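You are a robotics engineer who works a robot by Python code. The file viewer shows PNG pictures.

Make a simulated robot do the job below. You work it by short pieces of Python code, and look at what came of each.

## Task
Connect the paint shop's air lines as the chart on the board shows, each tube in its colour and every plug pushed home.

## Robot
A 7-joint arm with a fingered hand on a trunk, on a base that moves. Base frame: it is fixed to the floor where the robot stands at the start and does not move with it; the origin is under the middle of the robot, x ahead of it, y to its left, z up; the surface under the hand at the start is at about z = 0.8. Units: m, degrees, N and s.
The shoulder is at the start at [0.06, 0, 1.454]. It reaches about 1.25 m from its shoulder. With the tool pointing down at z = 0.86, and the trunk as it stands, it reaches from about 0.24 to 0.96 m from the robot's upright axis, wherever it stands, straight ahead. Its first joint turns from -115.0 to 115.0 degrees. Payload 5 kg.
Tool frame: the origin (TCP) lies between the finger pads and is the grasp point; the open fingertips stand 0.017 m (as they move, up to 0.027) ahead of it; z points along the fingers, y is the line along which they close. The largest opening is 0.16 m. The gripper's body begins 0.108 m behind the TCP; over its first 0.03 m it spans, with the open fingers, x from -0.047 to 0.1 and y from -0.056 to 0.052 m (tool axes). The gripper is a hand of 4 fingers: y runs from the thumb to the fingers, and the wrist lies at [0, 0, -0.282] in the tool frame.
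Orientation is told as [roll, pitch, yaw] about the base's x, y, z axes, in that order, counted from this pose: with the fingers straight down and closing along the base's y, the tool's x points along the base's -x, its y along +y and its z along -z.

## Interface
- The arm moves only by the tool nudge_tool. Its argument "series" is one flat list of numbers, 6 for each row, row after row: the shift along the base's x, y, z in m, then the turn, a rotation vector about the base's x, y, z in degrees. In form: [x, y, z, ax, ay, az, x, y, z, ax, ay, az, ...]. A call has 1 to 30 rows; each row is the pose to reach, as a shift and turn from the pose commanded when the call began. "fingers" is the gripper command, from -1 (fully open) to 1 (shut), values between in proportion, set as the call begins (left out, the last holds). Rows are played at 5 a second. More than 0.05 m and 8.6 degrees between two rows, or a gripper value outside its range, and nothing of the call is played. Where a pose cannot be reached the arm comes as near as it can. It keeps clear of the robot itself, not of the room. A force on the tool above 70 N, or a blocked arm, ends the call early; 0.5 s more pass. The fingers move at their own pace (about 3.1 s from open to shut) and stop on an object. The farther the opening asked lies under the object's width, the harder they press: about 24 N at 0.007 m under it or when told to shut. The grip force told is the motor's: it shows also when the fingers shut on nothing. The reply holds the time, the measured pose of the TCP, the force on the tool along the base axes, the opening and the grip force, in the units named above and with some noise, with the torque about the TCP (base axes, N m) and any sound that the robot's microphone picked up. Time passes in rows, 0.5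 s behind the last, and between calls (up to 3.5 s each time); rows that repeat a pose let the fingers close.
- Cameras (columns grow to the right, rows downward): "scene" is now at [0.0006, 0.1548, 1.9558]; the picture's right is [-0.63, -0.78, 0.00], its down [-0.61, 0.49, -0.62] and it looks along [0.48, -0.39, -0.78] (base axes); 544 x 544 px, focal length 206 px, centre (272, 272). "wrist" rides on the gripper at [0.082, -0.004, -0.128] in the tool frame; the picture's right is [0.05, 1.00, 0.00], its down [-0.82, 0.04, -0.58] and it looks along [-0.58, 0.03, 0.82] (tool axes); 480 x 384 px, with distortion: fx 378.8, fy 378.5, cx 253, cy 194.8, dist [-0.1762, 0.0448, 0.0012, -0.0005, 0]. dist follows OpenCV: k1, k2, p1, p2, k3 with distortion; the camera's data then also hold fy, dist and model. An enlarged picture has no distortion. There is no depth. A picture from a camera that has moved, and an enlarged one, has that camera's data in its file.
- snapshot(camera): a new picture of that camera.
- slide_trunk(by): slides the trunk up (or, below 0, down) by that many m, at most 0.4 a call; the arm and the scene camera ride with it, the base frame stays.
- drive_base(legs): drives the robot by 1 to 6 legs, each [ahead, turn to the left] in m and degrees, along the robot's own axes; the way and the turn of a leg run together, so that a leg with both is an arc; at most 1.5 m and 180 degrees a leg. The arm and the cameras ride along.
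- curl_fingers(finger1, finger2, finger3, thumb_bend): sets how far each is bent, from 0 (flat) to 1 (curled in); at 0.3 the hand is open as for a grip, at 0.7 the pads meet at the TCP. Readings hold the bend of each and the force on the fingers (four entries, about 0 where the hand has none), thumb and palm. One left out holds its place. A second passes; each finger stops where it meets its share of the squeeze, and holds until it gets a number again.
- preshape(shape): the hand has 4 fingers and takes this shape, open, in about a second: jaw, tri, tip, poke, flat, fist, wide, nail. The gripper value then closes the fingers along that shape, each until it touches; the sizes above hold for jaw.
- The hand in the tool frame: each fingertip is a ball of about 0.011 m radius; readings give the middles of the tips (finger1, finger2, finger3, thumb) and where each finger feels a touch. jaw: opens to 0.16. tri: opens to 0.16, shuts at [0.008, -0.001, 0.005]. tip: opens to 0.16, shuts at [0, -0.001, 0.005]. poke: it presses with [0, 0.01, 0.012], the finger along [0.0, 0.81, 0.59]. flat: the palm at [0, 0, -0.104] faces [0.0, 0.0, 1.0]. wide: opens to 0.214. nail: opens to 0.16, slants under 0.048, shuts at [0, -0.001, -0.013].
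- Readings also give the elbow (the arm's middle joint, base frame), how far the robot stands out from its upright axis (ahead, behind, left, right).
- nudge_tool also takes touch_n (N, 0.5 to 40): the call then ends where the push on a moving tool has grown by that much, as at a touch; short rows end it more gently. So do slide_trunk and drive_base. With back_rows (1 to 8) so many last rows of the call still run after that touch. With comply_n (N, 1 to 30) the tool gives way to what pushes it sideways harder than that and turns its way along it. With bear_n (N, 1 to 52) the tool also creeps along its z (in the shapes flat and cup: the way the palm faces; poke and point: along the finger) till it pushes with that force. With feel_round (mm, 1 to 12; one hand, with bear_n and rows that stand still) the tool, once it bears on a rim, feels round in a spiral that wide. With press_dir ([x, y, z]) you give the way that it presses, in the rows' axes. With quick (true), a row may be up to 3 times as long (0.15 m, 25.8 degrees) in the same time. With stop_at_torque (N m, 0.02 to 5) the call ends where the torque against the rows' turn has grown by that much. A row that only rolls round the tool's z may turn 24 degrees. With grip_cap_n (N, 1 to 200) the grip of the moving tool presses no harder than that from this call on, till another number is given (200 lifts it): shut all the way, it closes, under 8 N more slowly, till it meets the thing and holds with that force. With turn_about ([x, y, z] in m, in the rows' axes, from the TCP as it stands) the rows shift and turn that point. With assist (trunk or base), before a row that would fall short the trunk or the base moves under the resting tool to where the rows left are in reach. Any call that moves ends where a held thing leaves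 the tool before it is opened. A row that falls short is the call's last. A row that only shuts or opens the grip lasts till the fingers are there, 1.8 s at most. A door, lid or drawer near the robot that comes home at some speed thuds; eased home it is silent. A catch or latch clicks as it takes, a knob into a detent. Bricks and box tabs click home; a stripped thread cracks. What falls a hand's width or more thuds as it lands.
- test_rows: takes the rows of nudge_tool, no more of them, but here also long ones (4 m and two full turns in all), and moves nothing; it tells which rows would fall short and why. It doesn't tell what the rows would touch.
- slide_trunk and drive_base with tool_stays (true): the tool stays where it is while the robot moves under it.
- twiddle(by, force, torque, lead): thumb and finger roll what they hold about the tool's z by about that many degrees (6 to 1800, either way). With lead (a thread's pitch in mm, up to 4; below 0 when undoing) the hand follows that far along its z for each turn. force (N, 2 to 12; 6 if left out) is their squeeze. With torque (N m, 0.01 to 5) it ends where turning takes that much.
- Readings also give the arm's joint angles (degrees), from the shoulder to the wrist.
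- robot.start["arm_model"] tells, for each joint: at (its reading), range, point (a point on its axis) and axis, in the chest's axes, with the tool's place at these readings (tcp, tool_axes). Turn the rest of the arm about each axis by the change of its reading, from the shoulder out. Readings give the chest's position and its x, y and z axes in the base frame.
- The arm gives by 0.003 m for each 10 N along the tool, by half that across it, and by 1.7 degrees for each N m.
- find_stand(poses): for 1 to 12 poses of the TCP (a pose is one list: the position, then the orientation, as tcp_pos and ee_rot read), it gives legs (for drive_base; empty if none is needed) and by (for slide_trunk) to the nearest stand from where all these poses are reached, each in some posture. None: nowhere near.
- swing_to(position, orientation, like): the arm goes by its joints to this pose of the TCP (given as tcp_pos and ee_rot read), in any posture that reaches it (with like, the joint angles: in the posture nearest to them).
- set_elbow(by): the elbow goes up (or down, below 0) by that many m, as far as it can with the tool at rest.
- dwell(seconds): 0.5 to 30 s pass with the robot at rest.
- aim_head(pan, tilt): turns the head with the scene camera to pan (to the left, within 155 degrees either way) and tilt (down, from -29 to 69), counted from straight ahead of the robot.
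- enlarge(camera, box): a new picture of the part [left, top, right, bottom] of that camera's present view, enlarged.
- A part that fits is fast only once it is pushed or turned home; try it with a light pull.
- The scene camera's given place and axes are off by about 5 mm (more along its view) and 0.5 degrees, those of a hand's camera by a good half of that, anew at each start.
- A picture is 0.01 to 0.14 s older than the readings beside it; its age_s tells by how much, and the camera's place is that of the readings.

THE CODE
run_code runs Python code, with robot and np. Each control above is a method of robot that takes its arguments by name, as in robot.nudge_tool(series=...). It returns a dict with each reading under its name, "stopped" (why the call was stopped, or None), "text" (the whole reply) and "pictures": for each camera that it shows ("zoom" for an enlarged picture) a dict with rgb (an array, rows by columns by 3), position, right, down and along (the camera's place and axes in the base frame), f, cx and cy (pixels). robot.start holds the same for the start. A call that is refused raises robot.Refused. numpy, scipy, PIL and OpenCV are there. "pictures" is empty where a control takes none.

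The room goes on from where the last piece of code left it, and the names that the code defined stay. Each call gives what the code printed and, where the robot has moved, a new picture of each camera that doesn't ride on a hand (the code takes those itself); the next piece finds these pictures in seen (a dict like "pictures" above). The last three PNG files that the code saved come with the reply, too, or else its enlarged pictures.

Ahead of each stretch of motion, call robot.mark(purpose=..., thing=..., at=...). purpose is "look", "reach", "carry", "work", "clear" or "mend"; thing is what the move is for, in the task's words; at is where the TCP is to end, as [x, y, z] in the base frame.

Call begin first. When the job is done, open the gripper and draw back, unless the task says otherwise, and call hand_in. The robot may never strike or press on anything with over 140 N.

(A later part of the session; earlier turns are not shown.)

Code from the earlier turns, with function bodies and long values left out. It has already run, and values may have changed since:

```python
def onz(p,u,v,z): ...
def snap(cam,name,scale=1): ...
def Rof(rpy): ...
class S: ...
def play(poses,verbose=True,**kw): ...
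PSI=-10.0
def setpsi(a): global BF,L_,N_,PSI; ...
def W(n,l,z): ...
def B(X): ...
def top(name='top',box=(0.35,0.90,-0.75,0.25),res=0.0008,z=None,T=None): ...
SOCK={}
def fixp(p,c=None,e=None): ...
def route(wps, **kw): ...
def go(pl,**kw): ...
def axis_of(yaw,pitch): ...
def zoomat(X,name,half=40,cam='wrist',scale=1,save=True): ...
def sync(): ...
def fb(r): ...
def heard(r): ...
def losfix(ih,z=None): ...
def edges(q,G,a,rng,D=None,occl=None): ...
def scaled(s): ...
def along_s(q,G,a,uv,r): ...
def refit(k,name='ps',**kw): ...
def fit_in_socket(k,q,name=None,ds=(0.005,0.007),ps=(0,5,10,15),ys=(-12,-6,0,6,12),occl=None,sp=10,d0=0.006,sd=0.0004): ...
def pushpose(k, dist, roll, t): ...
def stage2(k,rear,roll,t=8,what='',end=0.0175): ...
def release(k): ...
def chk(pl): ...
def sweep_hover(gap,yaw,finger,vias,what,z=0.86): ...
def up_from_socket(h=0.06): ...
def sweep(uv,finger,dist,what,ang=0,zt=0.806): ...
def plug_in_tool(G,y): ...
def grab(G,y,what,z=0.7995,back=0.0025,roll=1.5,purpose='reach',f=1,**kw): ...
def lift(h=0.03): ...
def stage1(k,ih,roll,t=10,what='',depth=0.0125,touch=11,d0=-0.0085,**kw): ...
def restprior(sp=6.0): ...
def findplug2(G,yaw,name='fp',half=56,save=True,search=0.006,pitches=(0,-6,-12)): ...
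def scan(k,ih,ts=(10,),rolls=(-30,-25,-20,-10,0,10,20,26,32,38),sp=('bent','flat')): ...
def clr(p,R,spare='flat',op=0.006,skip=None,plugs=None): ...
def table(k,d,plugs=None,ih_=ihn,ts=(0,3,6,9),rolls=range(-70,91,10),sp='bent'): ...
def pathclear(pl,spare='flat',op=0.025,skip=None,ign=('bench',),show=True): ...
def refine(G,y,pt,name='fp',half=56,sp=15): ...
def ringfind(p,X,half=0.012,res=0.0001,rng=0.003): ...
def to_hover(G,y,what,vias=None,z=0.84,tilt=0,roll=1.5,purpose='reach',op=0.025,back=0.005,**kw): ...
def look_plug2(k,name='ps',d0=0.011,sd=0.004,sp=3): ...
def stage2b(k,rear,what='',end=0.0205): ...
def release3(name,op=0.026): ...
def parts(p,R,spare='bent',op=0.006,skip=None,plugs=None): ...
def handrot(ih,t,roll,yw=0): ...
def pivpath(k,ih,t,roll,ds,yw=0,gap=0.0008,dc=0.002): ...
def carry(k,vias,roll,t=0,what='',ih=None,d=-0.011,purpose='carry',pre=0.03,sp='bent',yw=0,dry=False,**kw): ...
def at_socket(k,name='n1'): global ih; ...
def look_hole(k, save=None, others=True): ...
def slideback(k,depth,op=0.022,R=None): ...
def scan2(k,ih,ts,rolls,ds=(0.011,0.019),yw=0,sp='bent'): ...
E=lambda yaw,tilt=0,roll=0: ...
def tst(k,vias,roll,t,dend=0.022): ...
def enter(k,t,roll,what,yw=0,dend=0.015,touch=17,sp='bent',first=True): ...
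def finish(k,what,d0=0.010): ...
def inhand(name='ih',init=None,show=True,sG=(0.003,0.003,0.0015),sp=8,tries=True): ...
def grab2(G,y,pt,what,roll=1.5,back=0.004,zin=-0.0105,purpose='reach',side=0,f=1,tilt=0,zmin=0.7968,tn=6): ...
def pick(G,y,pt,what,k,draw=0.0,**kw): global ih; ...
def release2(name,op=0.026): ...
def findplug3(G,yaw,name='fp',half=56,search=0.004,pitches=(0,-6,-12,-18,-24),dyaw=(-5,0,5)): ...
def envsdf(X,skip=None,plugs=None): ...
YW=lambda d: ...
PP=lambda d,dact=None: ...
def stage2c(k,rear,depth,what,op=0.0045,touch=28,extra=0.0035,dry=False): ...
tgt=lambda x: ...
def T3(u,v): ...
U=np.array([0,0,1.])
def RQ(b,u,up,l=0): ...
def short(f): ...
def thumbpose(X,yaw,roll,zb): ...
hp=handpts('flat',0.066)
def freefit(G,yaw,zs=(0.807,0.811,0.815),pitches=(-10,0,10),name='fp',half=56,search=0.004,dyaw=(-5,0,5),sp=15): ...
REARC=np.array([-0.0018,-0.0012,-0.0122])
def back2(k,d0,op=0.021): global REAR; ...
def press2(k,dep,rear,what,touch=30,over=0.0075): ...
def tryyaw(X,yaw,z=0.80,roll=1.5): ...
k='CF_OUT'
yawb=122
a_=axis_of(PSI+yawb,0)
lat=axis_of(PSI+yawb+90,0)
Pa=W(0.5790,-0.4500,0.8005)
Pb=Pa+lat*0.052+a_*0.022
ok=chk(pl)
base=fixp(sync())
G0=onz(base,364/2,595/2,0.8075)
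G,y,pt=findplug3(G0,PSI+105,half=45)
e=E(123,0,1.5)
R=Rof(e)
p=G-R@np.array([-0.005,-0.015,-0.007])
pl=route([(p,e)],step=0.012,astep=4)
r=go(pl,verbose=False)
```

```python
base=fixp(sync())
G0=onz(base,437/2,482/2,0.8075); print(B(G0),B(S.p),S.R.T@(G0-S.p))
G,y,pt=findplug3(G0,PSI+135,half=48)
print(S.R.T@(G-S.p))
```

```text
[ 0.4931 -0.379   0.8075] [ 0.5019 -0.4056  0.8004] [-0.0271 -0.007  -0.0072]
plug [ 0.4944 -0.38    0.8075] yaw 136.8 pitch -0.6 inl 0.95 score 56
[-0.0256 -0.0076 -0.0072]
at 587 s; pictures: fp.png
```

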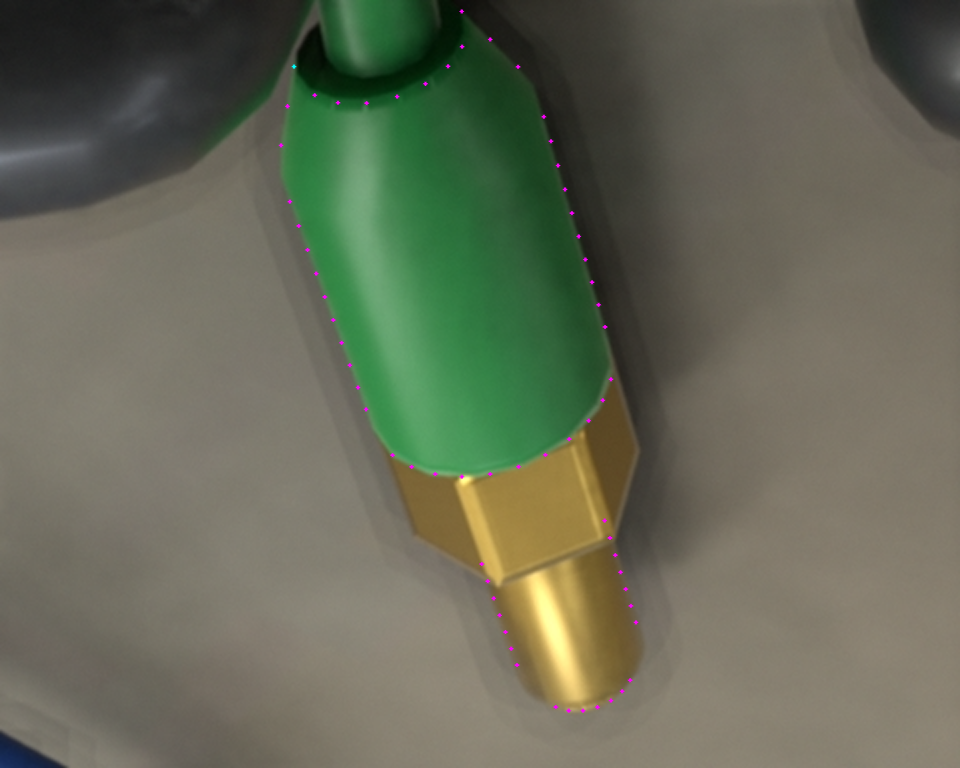

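```python
sync()
e=E(127,0,1.5)
a_=axis_of(PSI+125,0); lat=axis_of(PSI+215,0)
p0=S.p.copy(); p0[2]=0.8012
wps=[(p0-a_*0.015-lat*0.008,e),(p0-a_*0.020-lat*0.040,e)]
pl=route(wps,step=0.009,astep=4,blend=0.005)
robot.mark(purpose='mend',thing='green tube, plug for CARBON FILTER OUT',at=list(map(float,wps[-1][0])))
r=go(pl,touch_n=10,verbose=False); print(fb(r))
sync(); snap('wrist','n1',2)
```

```text
{'stopped': None, 'tcp_pos': [0.4701, -0.4839, 0.803], 'force': [-0.2, 0.2, 0.1], 'opening': 0.024, 'finger_force': 0.0, 'finger forces': [0.0, 0.1, 0.0, 0.0, 0.0, 0.0], 'bend': [0.01, 0.69, 0.02, 0.55], 'touch': None}
at 590 s; pictures: scene, n1.png
```

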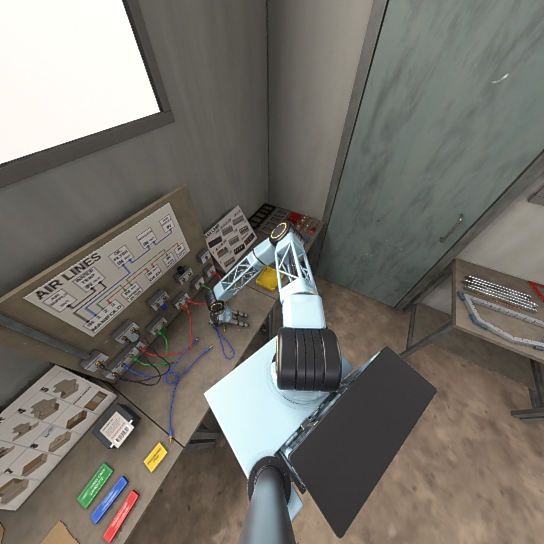

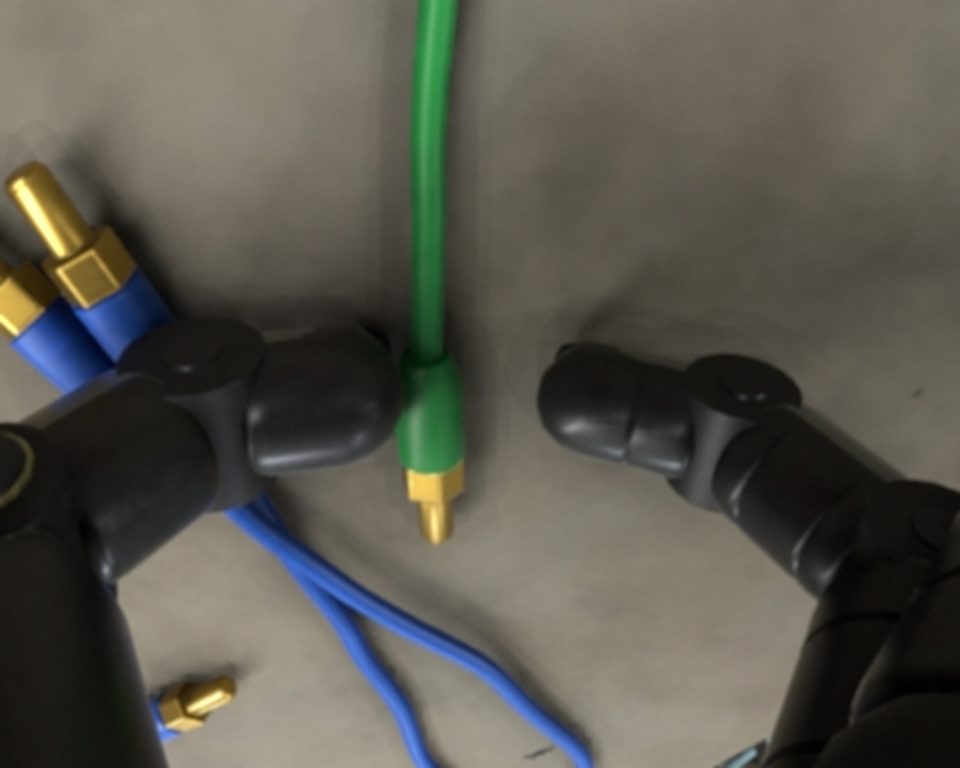

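```python
base=fixp(sync())
G0=onz(base,431/2,420/2,0.8075)
G,y,pt=findplug3(G0,PSI+127,half=52)
print(S.R.T@(G-S.p),B(S.p))
```

```text
plug [ 0.5473 -0.3869  0.8074] yaw 128.9 pitch -1.3 inl 0.98 score 50
[-0.0103 -0.0087 -0.006 ] [ 0.5464 -0.4003  0.8016]
at 590 s; pictures: fp.png
```

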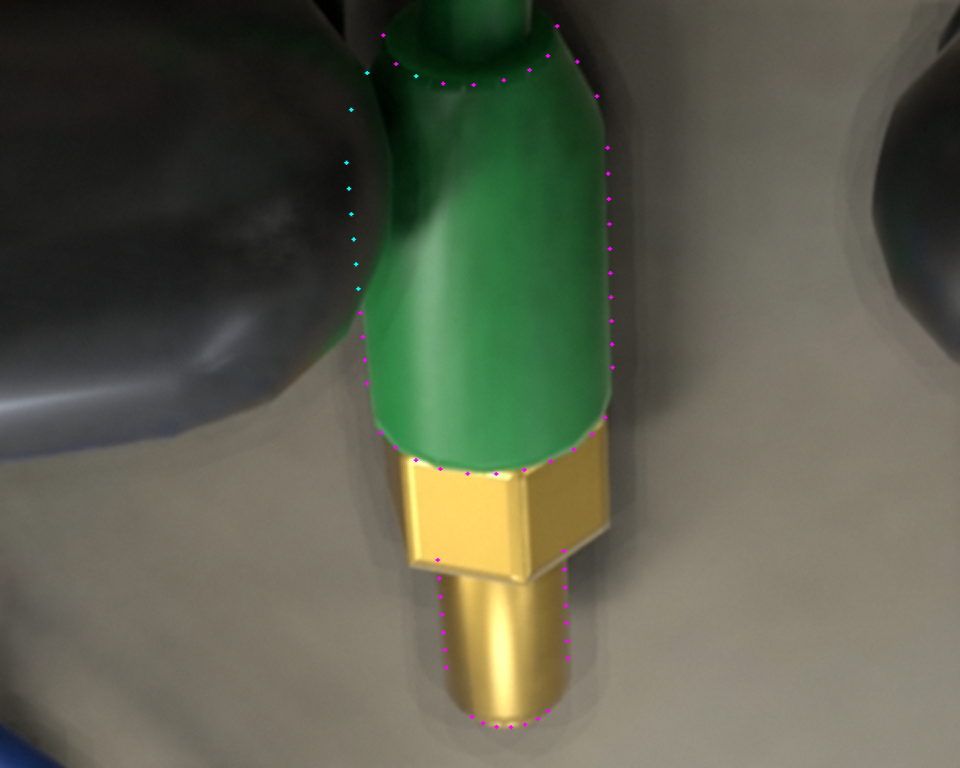

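```python
sync()
R=S.R.copy(); p0=S.p.copy()
p1=p0+R@np.array([-0.002,-0.003,0]); p2=p0+R@np.array([-0.007,-0.0045,0]); p1[2]=0.8005; p2[2]=0.7990
robot.mark(purpose='reach',thing='green tube, plug for CARBON FILTER OUT',at=list(map(float,p2)))
r=play([(p1,R),((p1+p2)/2,R),(p2,R)],verbose=False); print(fb(r))
sync()
G,y,pt=findplug3(G,y,half=52)
print(S.R.T@(G-S.p),B(S.p))
```

```text
{'stopped': None, 'tcp_pos': [0.4708, -0.4774, 0.8006], 'force': [-0.1, -1.1, 0.2], 'opening': 0.0243, 'finger_force': 0.1, 'finger forces': [0.1, 0.0, 0.0, 0.0, 0.7, 0.0], 'bend': [0.01, 0.69, 0.02, 0.54], 'touch': [None, None, None, [0.0035, -0.0596, -0.0125]]}
plug [ 0.5472 -0.3853  0.8072] yaw 128.9 pitch -0.8 inl 0.98 score 51
[-0.0037 -0.0044 -0.0098] [ 0.5457 -0.391   0.7974]
at 591 s; pictures: scene, fp.png
```

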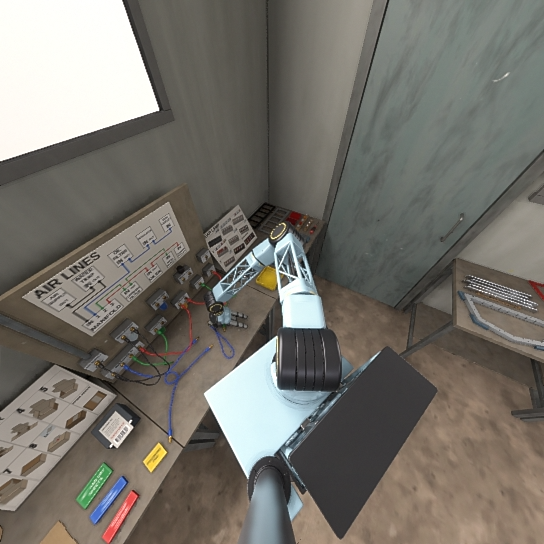

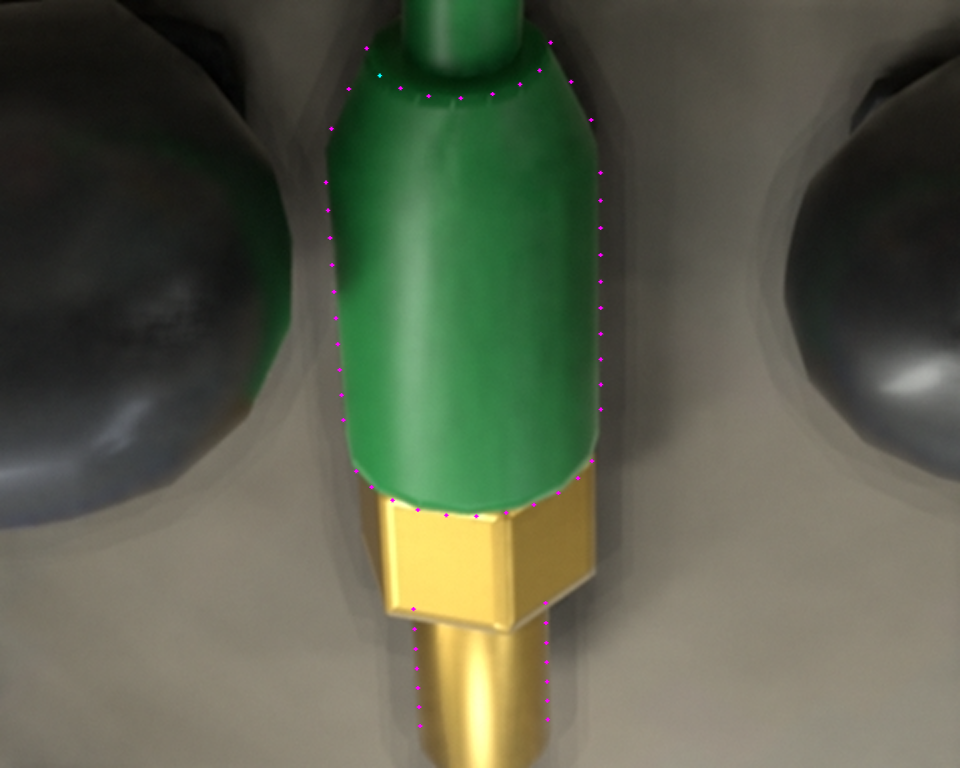

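```python
p0,R=S.p.copy(),S.R.copy()
r=play([(p0,R)]*5,fingers=1,verbose=False); print(fb(r))
robot.mark(purpose='carry',thing='green tube, plug for CARBON FILTER OUT',at=list(map(float,SOCK[k]-N_*0.05)))
r=play([(p0+U*h,R) for h in (0.0,0.003,0.010,0.025)],verbose=False); print(fb(r))
sync()
ih=inhand('ih',init=(np.array([-0.0037,-0.0024,-0.008]),0.0,0.0),sG=(0.001,0.003,0.003))
top('t0')
for yw in (0,-3):
    scan2(k,ih,(0,3,6,9),(-40,-30,20,25,30,35,40,45),ds=(0.0,0.011,0.019),yw=yw)
```

```text
{'stopped': None, 'tcp_pos': [0.4712, -0.4776, 0.8015], 'force': [-1.3, -0.9, 4.6], 'opening': 0.0044, 'finger_force': 23.8, 'finger forces': [3.3, 18.8, 1.5, 0.0, 18.6, 0.0], 'bend': [0.15, 0.74, 0.13, 0.87], 'touch': [[0.0298, 0.109, 0.0065], [-0.0001, 0.0039, -0.0065], [-0.0297, 0.1094, 0.0054], [0.0001, -0.0079, -0.0069]]}
{'stopped': None, 'tcp_pos': [0.4713, -0.4757, 0.8255], 'force': [0.2, 0.1, -0.5], 'opening': 0.0044, 'finger_force': 24.2, 'finger forces': [0.0, 18.8, 0.0, 0.0, 18.5, 0.0], 'bend': [0.23, 0.74, 0.15, 0.87], 'touch': [None, [0.0006, 0.0042, -0.0053], None, [0.0001, -0.0081, -0.0068]]}
in hand G [-5.5 -2.6 -6.3] yaw -0.1 pitch -0.3 inl 0.87 score 32 scale 0.996
CF_OUT t 0 -40:-29/-32/-32 -30:-21/-22/-22 20:-5/-15/-14 25:-5/-14/-14 30:-5/-16/-14 35:-5/-16/-14 40:-5/-10/-14 45:-5/-12/-14
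CF_OUT t 3 -40:-29/-31/-32 -30:-17/-22/-22 20:2/-9/-16 25:2/-9/-15 30:2/-9/-17 35:1/-10/-17 40:2/-8/-12 45:3/-8/-14
CF_OUT t 6 -40:-31/-29/-30 -30:-17/-18/-21 20:7/-2/-10 25:9/-2/-10 30:8/-3/-10 35:8/-3/-11 40:8/-2/-9 45:10/-1/-9
CF_OUT t 9 -40:-29/-30/-29 -30:-17/-17/-17 20:5/4/-3 25:8/4/-4 30:10/3/-5 35:13/3/-5 40:15/4/-4 45:17/7/-1
CF_OUT t 0 -40:-28/-31/-32 -30:-23/-24/-22 20:-6/-15/-16 25:-7/-15/-16 30:-8/-17/-17 35:-8/-16/-17 40:-6/-10/-17 45:-7/-12/-17
CF_OUT t 3 -40:-27/-31/-32 -30:-19/-23/-22 20:1/-10/-17 25:0/-11/-16 30:-0/-11/-15 35:-1/-12/-16 40:-0/-10/-13 45:0/-11/-14
CF_OUT t 6 -40:-30/-28/-30 -30:-19/-18/-22 20:6/-3/-11 25:7/-3/-11 30:7/-4/-12 35:5/-6/-14 40:6/-3/-10 45:8/-3/-11
CF_OUT t 9 -40:-28/-29/-29 -30:-19/-17/-17 20:4/3/-4 25:7/3/-5 30:10/1/-7 35:12/1/-7 40:12/2/-4 45:16/5/-3
at 594 s; pictures: scene, ih.png, t0.png
```

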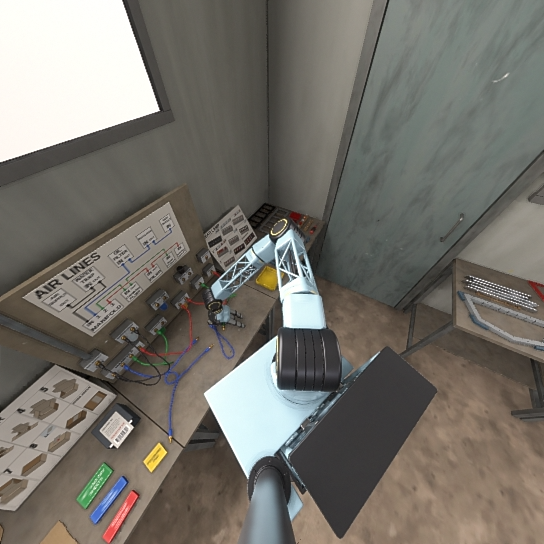

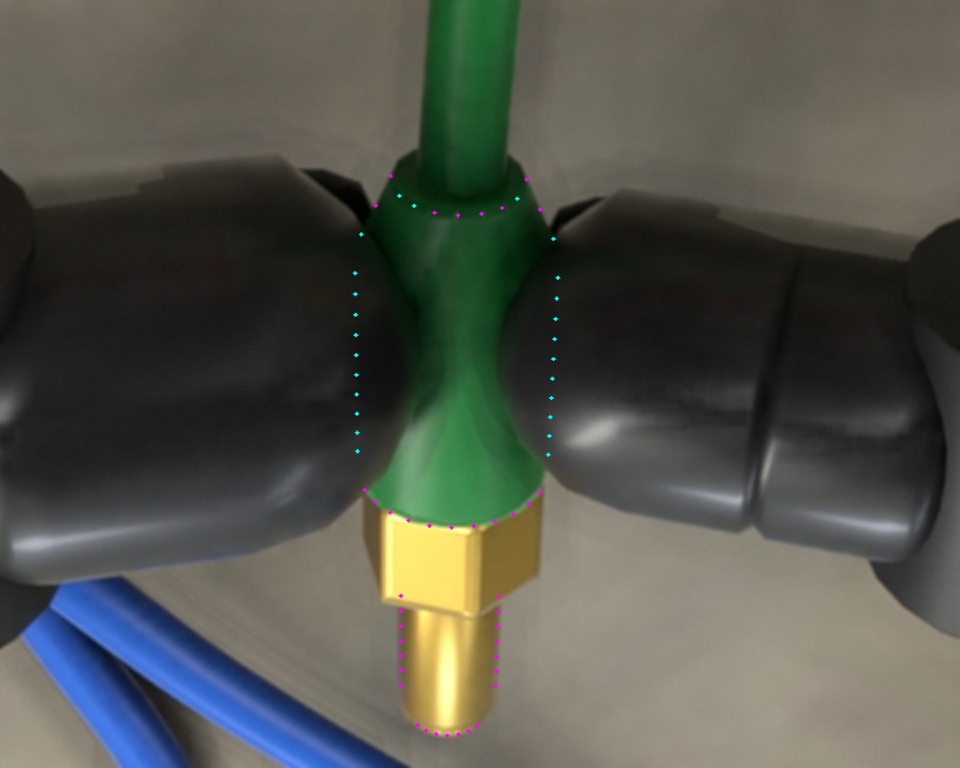

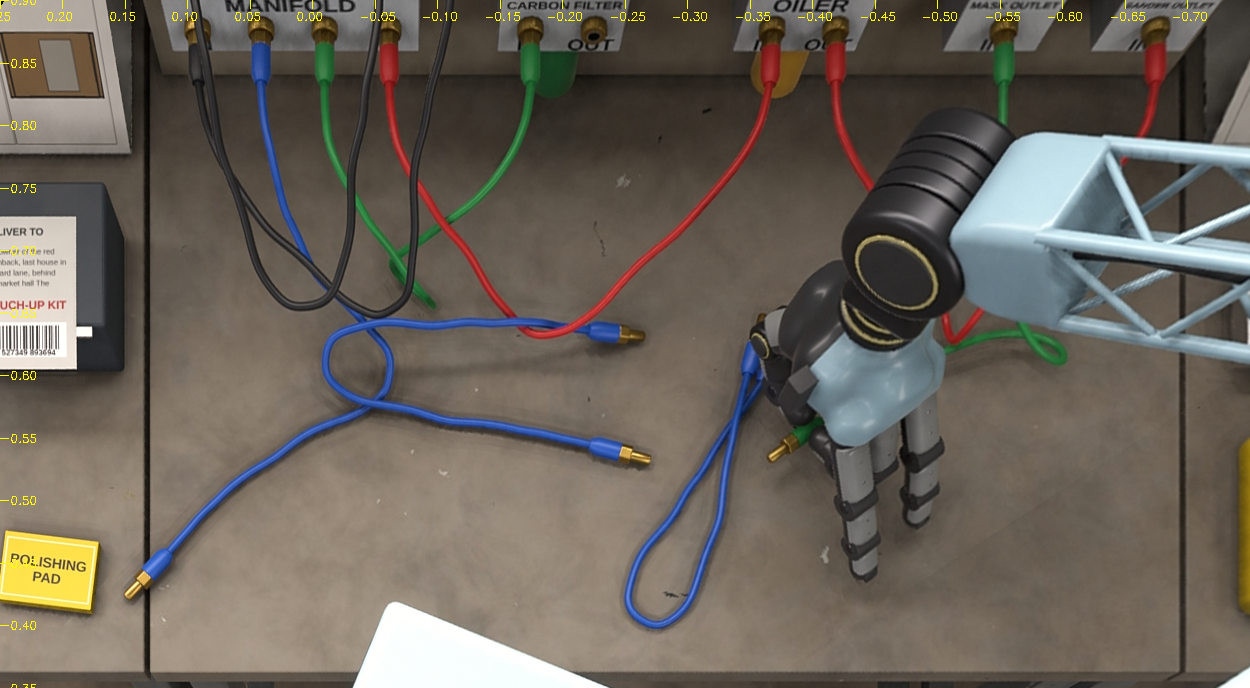

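```python
sync()
zoomat(W(0.62,-0.56,0.82),'z0',22,cam='scene',scale=1)
wps=[(W(0.525,-0.375,0.88),E(122,0,5)),(W(0.515,-0.275,0.98),E(100,0,25))]
pl=route(wps,step=0.03,astep=8)
ok=chk(pl); print(len(pl),ok)
if ok:
    r=go(pl,verbose=False); print(fb(r),heard(r))
    top('t0'); zoomat(W(0.64,-0.45,0.9),'z1',45,cam='scene',scale=2)
```

```text
8 True
{'stopped': None, 'tcp_pos': [0.4622, -0.3566, 0.9834], 'force': [-0.2, 0.2, -0.6], 'opening': 0.0044, 'finger_force': 24.0, 'finger forces': [0.0, 19.7, 0.1, 0.0, 19.6, 0.0], 'bend': [0.24, 0.74, 0.15, 0.87], 'touch': [None, [0.0001, 0.0039, -0.0062], None, [0.0004, -0.008, -0.0069]]} None
at 597 s; pictures: scene, z0.png, t0.png, z1.png
```

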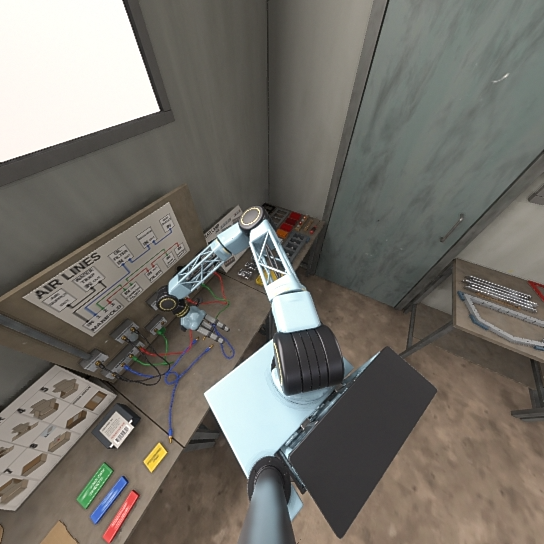

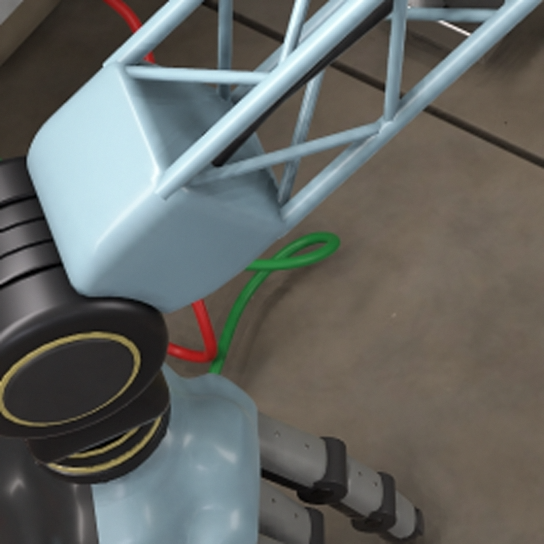

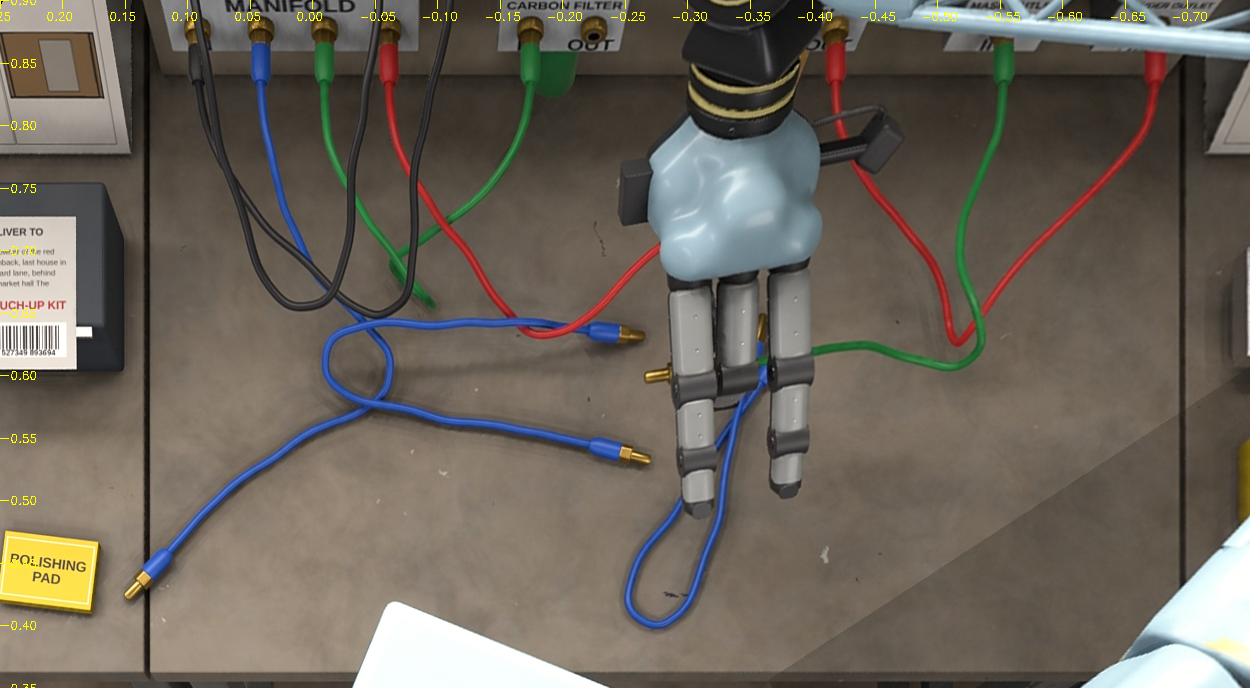

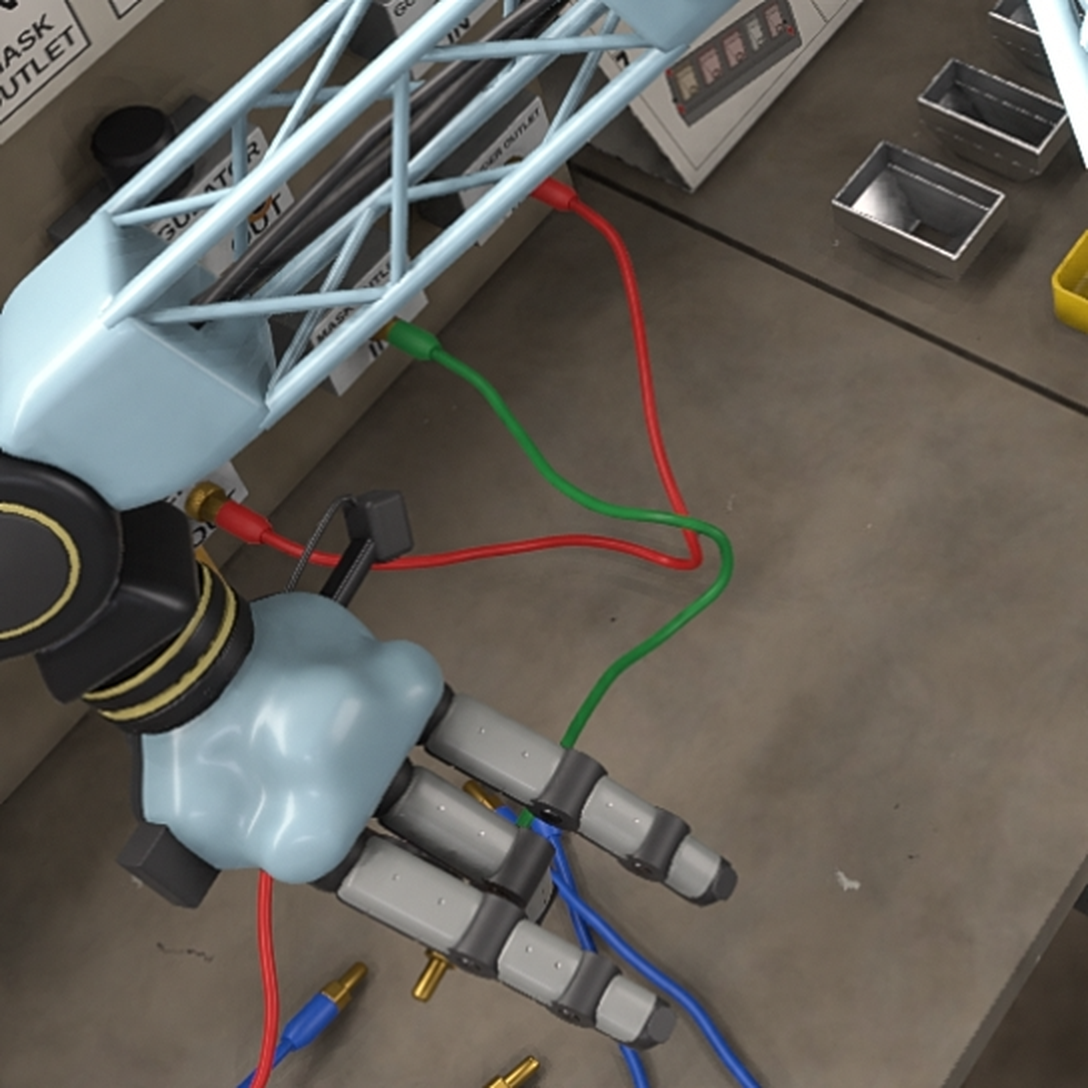

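```python
scan2(k,ih,(6,7.5,9),(35,40,45,50,55,60),ds=(0.0,0.011,0.015),yw=0)
scan2(k,ih,(6,7.5,9),(35,40,45,50,55,60),ds=(0.0,0.011,0.015),yw=2)
for ro in (45,50,55):
    p_,R_=pivpath(k,ih,8,ro,[0.012])[0]
    print(ro,parts(p_,R_,'bent',0.006,skip=k),'|',parts(p_-N_*0.008,R_,'flat',0.021,skip=k))
```

```text
CF_OUT t 6 35:8/-3/-7 40:8/-2/-6 45:10/-1/-5 50:10/-1/-5 55:12/2/-2 60:4/0/-3
CF_OUT t 7.5 35:11/-0/-4 40:11/1/-3 45:14/3/-1 50:14/3/-1 55:13/6/3 60:4/4/2
CF_OUT t 9 35:13/3/-1 40:15/4/0 45:17/7/3 50:18/6/2 55:13/9/5 60:4/4/4
CF_OUT t 6 35:9/-2/-6 40:10/-1/-5 45:11/0/-4 50:12/1/-3 55:12/2/-2 60:4/0/-3
CF_OUT t 7.5 35:12/1/-3 40:13/2/-2 45:15/4/0 50:16/4/-0 55:13/7/3 60:4/4/3
CF_OUT t 9 35:13/5/1 40:16/5/1 45:18/8/4 50:19/8/3 55:13/10/6 60:4/4/4
45 palm-bossOF_OUT 4   | f3-boxWT 10  palm-bossOF_OUT 12  
50 palm-bossOF_OUT 3   | f3-boxWT 10  palm-bossOF_OUT 11  
55 palm-bossOF_OUT 6   |
at 597 s; pictures: none, as the robot has not moved
```

```python
sync()
vias=[(W(0.58,-0.23,1.01),E(45,-3,38)),(W(0.68,-0.205,0.965),E(0,-5,52))]
ok=tst(k,vias,54,8); print(ok)
if ok:
    carry(k,vias,54,t=8,yw=1,what='green tube, plug for CARBON FILTER OUT',ih=ih,step=0.035)
    top('t0')
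    at_socket(k)
```

```text
every row is in reach
clear 141 123 109 98 91 87 88 89 88 84 82 65 44 32 40 17 15 plugOIL_IN
17 {'stopped': None, 'clock': 600.5, 'tcp_pos': [0.6972, -0.3204, 0.9069], 'ee_rot': [54.4, -5.3, -15.0], 'force': [0.2, -0.5, -0.1], 'moment': [0.0, 0.01, 0.07], 'opening': 0.0044, 'finger_force': 24.2, 'joint angles': [35.0, 106.4, 63.2, 83.4, -38.5, 40.1, -98.5]}
{'stopped': None, 'tcp_pos': [0.6972, -0.3204, 0.9069], 'force': [0.2, -0.5, -0.1], 'opening': 0.0044, 'finger_force': 24.2, 'finger forces': [0.0, 20.1, 0.1, 0.1, 20.4, 0.0], 'bend': [0.24, 0.74, 0.15, 0.87], 'touch': [None, [-0.0007, 0.0043, -0.0041], None, [0.0008, -0.0076, -0.0066]]}
holes [('CF_OUT', 0.6, [-1.2, 0.1])] offset [ 0.5 -1.  -0.1]
in hand G [-5.5 -2.5 -6. ] yaw 0.1 pitch 0.1 inl 0.87 score 31 scale 0.993
tip from mouth (n,l,z) mm [-12.1  -0.2  -2.3] plug yaw -5.8 pitch 5.5
at 601 s; pictures: scene, t0.png, ih.png, n1.png
```

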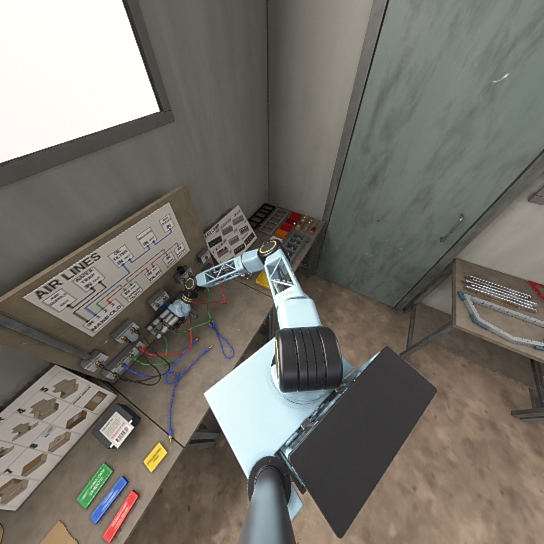

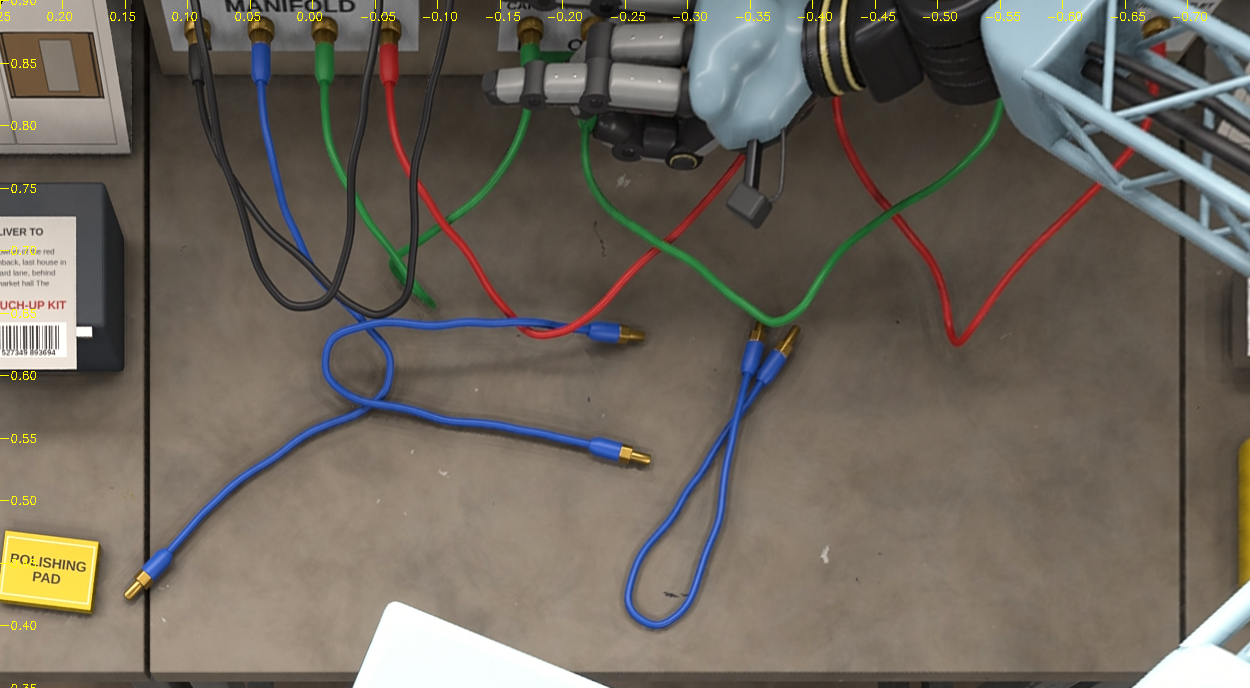

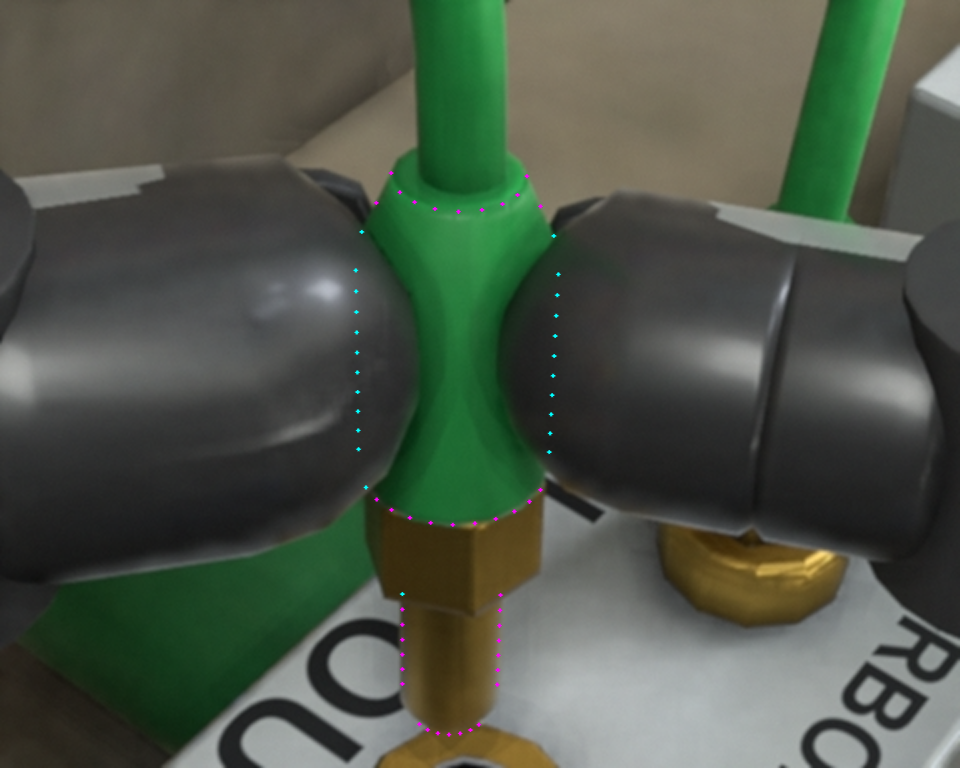

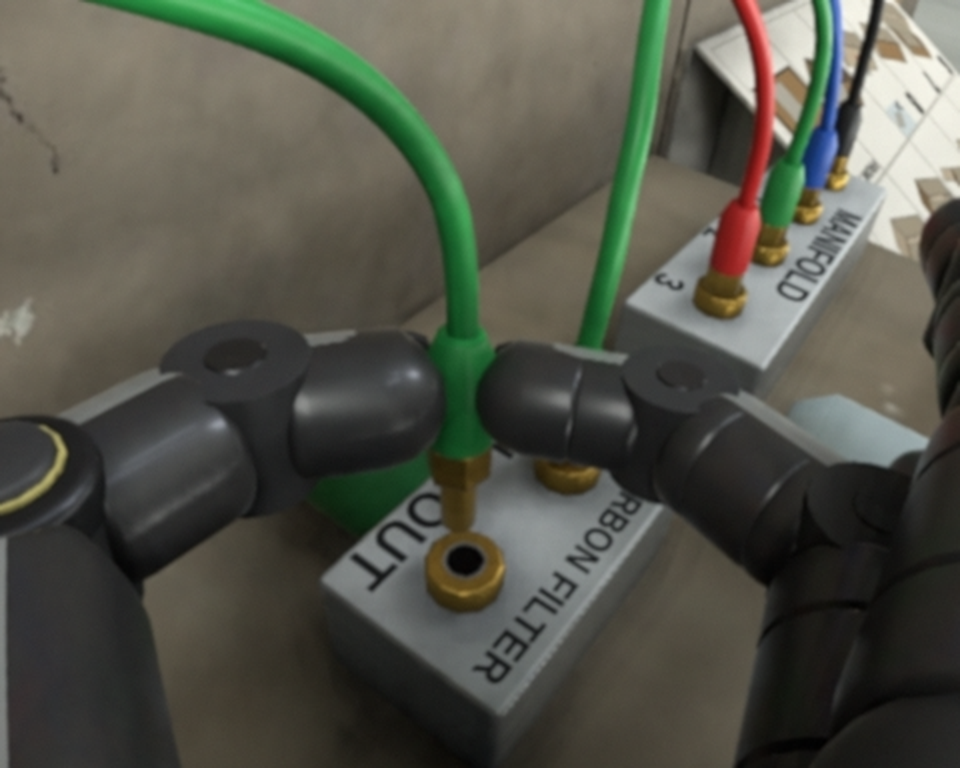

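```python
pts,rad=hp[0],hp[1]
print(pts[pts[:,2]<-0.11].round(3).tolist(), np.array(rad)[pts[:,2]<-0.11].round(3).tolist())
wr=S.p+S.R@np.array([0,0,-0.282]); print(B(wr),B(np.array(S.last['elbow'])))
zoomat(wr+N_*0.04,'z1',40,cam='scene',scale=2)
```

```text
[[-0.035, -0.044, -0.116], [-0.035, -0.044, -0.129], [-0.035, -0.044, -0.142], [-0.035, -0.044, -0.155], [-0.035, -0.03, -0.116], [-0.035, -0.03, -0.129], [-0.035, -0.03, -0.142], [-0.035, -0.03, -0.155], [-0.035, -0.016, -0.116], [-0.035, -0.016, -0.129], [-0.035, -0.016, -0.142], [-0.035, -0.016, -0.155], [-0.035, -0.002, -0.116], [-0.035, -0.002, -0.129], [-0.035, -0.002, -0.142], [-0.035, -0.002, -0.155], [-0.035, 0.012, -0.116], [-0.035, 0.012, -0.129], [-0.035, 0.012, -0.142], [-0.035, 0.012, -0.155], [-0.035, 0.026, -0.116], [-0.035, 0.026, -0.129], [-0.035, 0.026, -0.142], [-0.035, 0.026, -0.155], [-0.035, 0.04, -0.116], [-0.035, 0.04, -0.129], [-0.035, 0.04, -0.142], [-0.035, 0.04, -0.155], [0.035, -0.044, -0.116], [0.035, -0.044, -0.129], [0.035, -0.044, -0.142], [0.035, -0.044, -0.155], [0.035, -0.03, -0.116], [0.035, -0.03, -0.129], [0.035, -0.03, -0.142], [0.035, -0.03, -0.155], [0.035, -0.016, -0.116], [0.035, -0.016, -0.129], [0.035, -0.016, -0.142], [0.035, -0.016, -0.155], [0.035, -0.002, -0.116], [0.035, -0.002, -0.129], [0.035, -0.002, -0.142], [0.035, -0.002, -0.155], [0.035, 0.012, -0.116], [0.035, 0.012, -0.129], [0.035, 0.012, -0.142], [0.035, 0.012, -0.155], [0.035, 0.026, -0.116], [0.035, 0.026, -0.129], [0.035, 0.026, -0.142], [0.035, 0.026, -0.155], [0.035, 0.04, -0.116], [0.035, 0.04, -0.129], [0.035, 0.04, -0.142], [0.035, 0.04, -0.155], [0.088, -0.03, -0.12], [0.088, 0.0, -0.12], [0.088, 0.03, -0.12], [0.0, 0.0, -0.19], [0.0, 0.0, -0.22], [0.0, 0.0, -0.282]] [0.012, 0.012, 0.012, 0.012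, 0.012, 0.012, 0.012, 0.012, 0.012, 0.012, 0.012, 0.012, 0.012, 0.012, 0.012, 0.012, 0.012, 0.012, 0.012, 0.012, 0.012, 0.012, 0.012, 0.012, 0.012, 0.012, 0.012, 0.012, 0.012, 0.012, 0.012, 0.012, 0.012, 0.012, 0.012, 0.012, 0.012, 0.012, 0.012, 0.012, 0.012, 0.012, 0.012, 0.012, 0.012, 0.012, 0.012, 0.012, 0.012, 0.012, 0.012, 0.012, 0.012, 0.012, 0.012, 0.012, 0.012, 0.012, 0.012, 0.04, 0.04, 0.06]
[ 0.704  -0.4267  1.0709] [ 0.3443 -0.6212  1.2911]
at 601 s; pictures: z1.png
```

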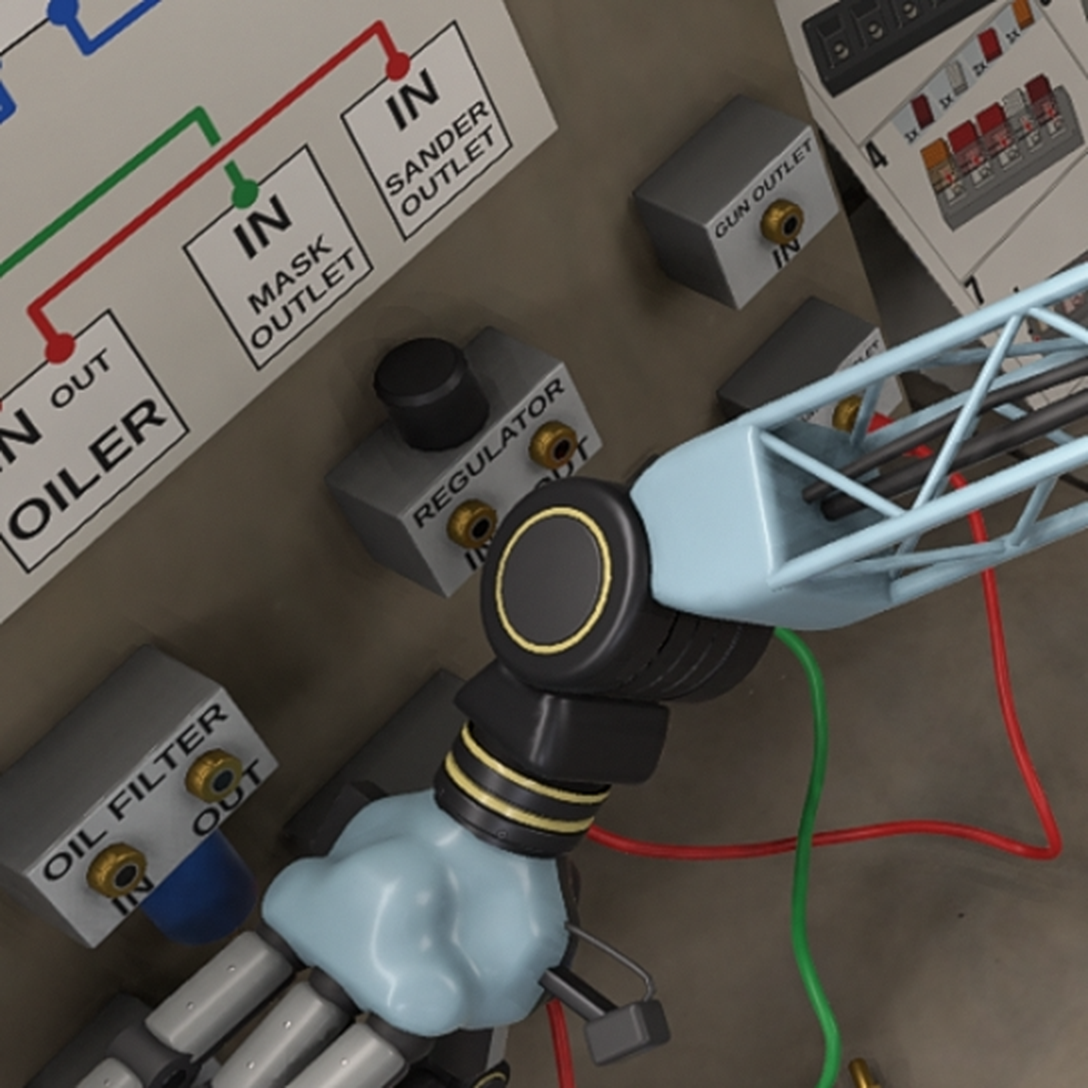

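```python
r=enter(k,8,54,'green plug into CARBON FILTER OUT',yw=1)
```

```text
holes [('CF_OUT', 0.44, [0.5, -0.7])] offset [-0.4  0.3 -0.5]
tip from mouth (n,l,z) mm [-3.7  0.3 -0.7] plug yaw -6.2 pitch 5.5
clear 15 15 13 12 10 9 8 7 6 bossOF_OUT
{'stopped': None, 'tcp_pos': [0.713, -0.3233, 0.9101], 'force': [-3.1, -1.2, -1.9], 'opening': 0.0044, 'finger_force': 24.0, 'finger forces': [0.0, 20.9, 0.0, 0.2, 23.2, 0.0], 'bend': [0.27, 0.74, 0.15, 0.87], 'touch': [None, [0.0009, 0.0038, -0.005], None, [-0.0011, -0.0081, -0.0073]]}
{'stopped': None, 'tcp_pos': [0.7204, -0.3248, 0.9138], 'force': [-11.1, 1.8, -3.7], 'opening': 0.0038, 'finger_force': 24.1, 'finger forces': [0.0, 20.8, 0.0, 0.1, 25.4, 0.0], 'bend': [0.27, 0.74, 0.15, 0.59], 'touch': [None, [-0.0026, 0.0041, -0.0046], None, [-0.0019, -0.0085, -0.0059]]}
at 604 s; pictures: scene, n2.png
```

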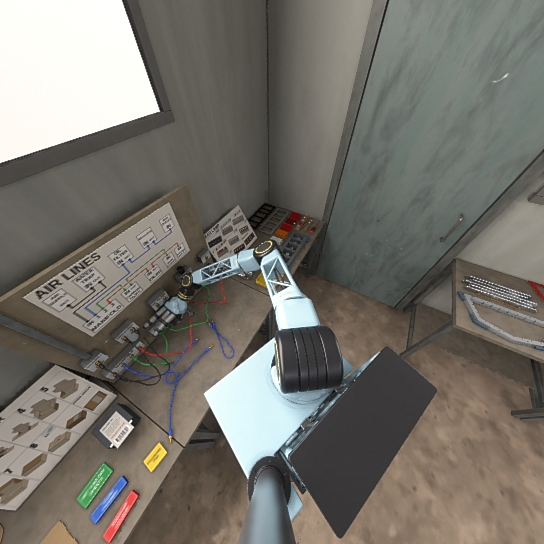

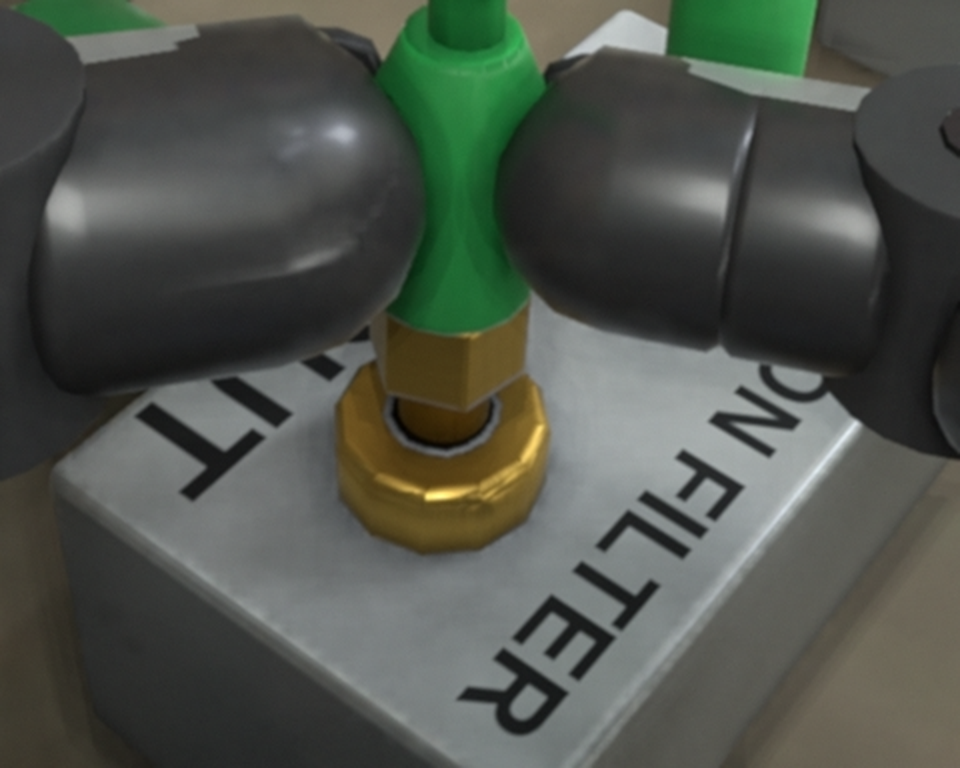

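```python
robot.mark(purpose='work',thing='green plug into CARBON FILTER OUT',at=list(map(float,SOCK[k]-N_*0.035)))
dep,rear=back2(k,0.0094)
rt=S.R.T@(rear-S.p)
if dep>0.0065 and np.linalg.norm(rt-REARC)<0.0045:
    r=press2(k,dep,rear,'green plug into CARBON FILTER OUT')
```

```text
clear 10 14 13 bossOF_OUT
{'stopped': None, 'tcp_pos': [0.7063, -0.3201, 0.9085], 'force': [0.2, -0.9, -0.2], 'opening': 0.0222, 'finger_force': 0.1, 'finger forces': [0.1, 0.1, 0.0, 0.0, 0.0, 0.1], 'bend': [0.08, 0.7, 0.03, 0.55], 'touch': None}
CF_OUT depth 11.4 mm yaw 1.4 pitch 3.5 inl 1.00 score 34
rear in tool [ -5.9  -4.4 -11.7]
rear-axis (n,l,z) [ 0.2 -1.9 -3.5]
at 606 s; pictures: scene, ps.png
```

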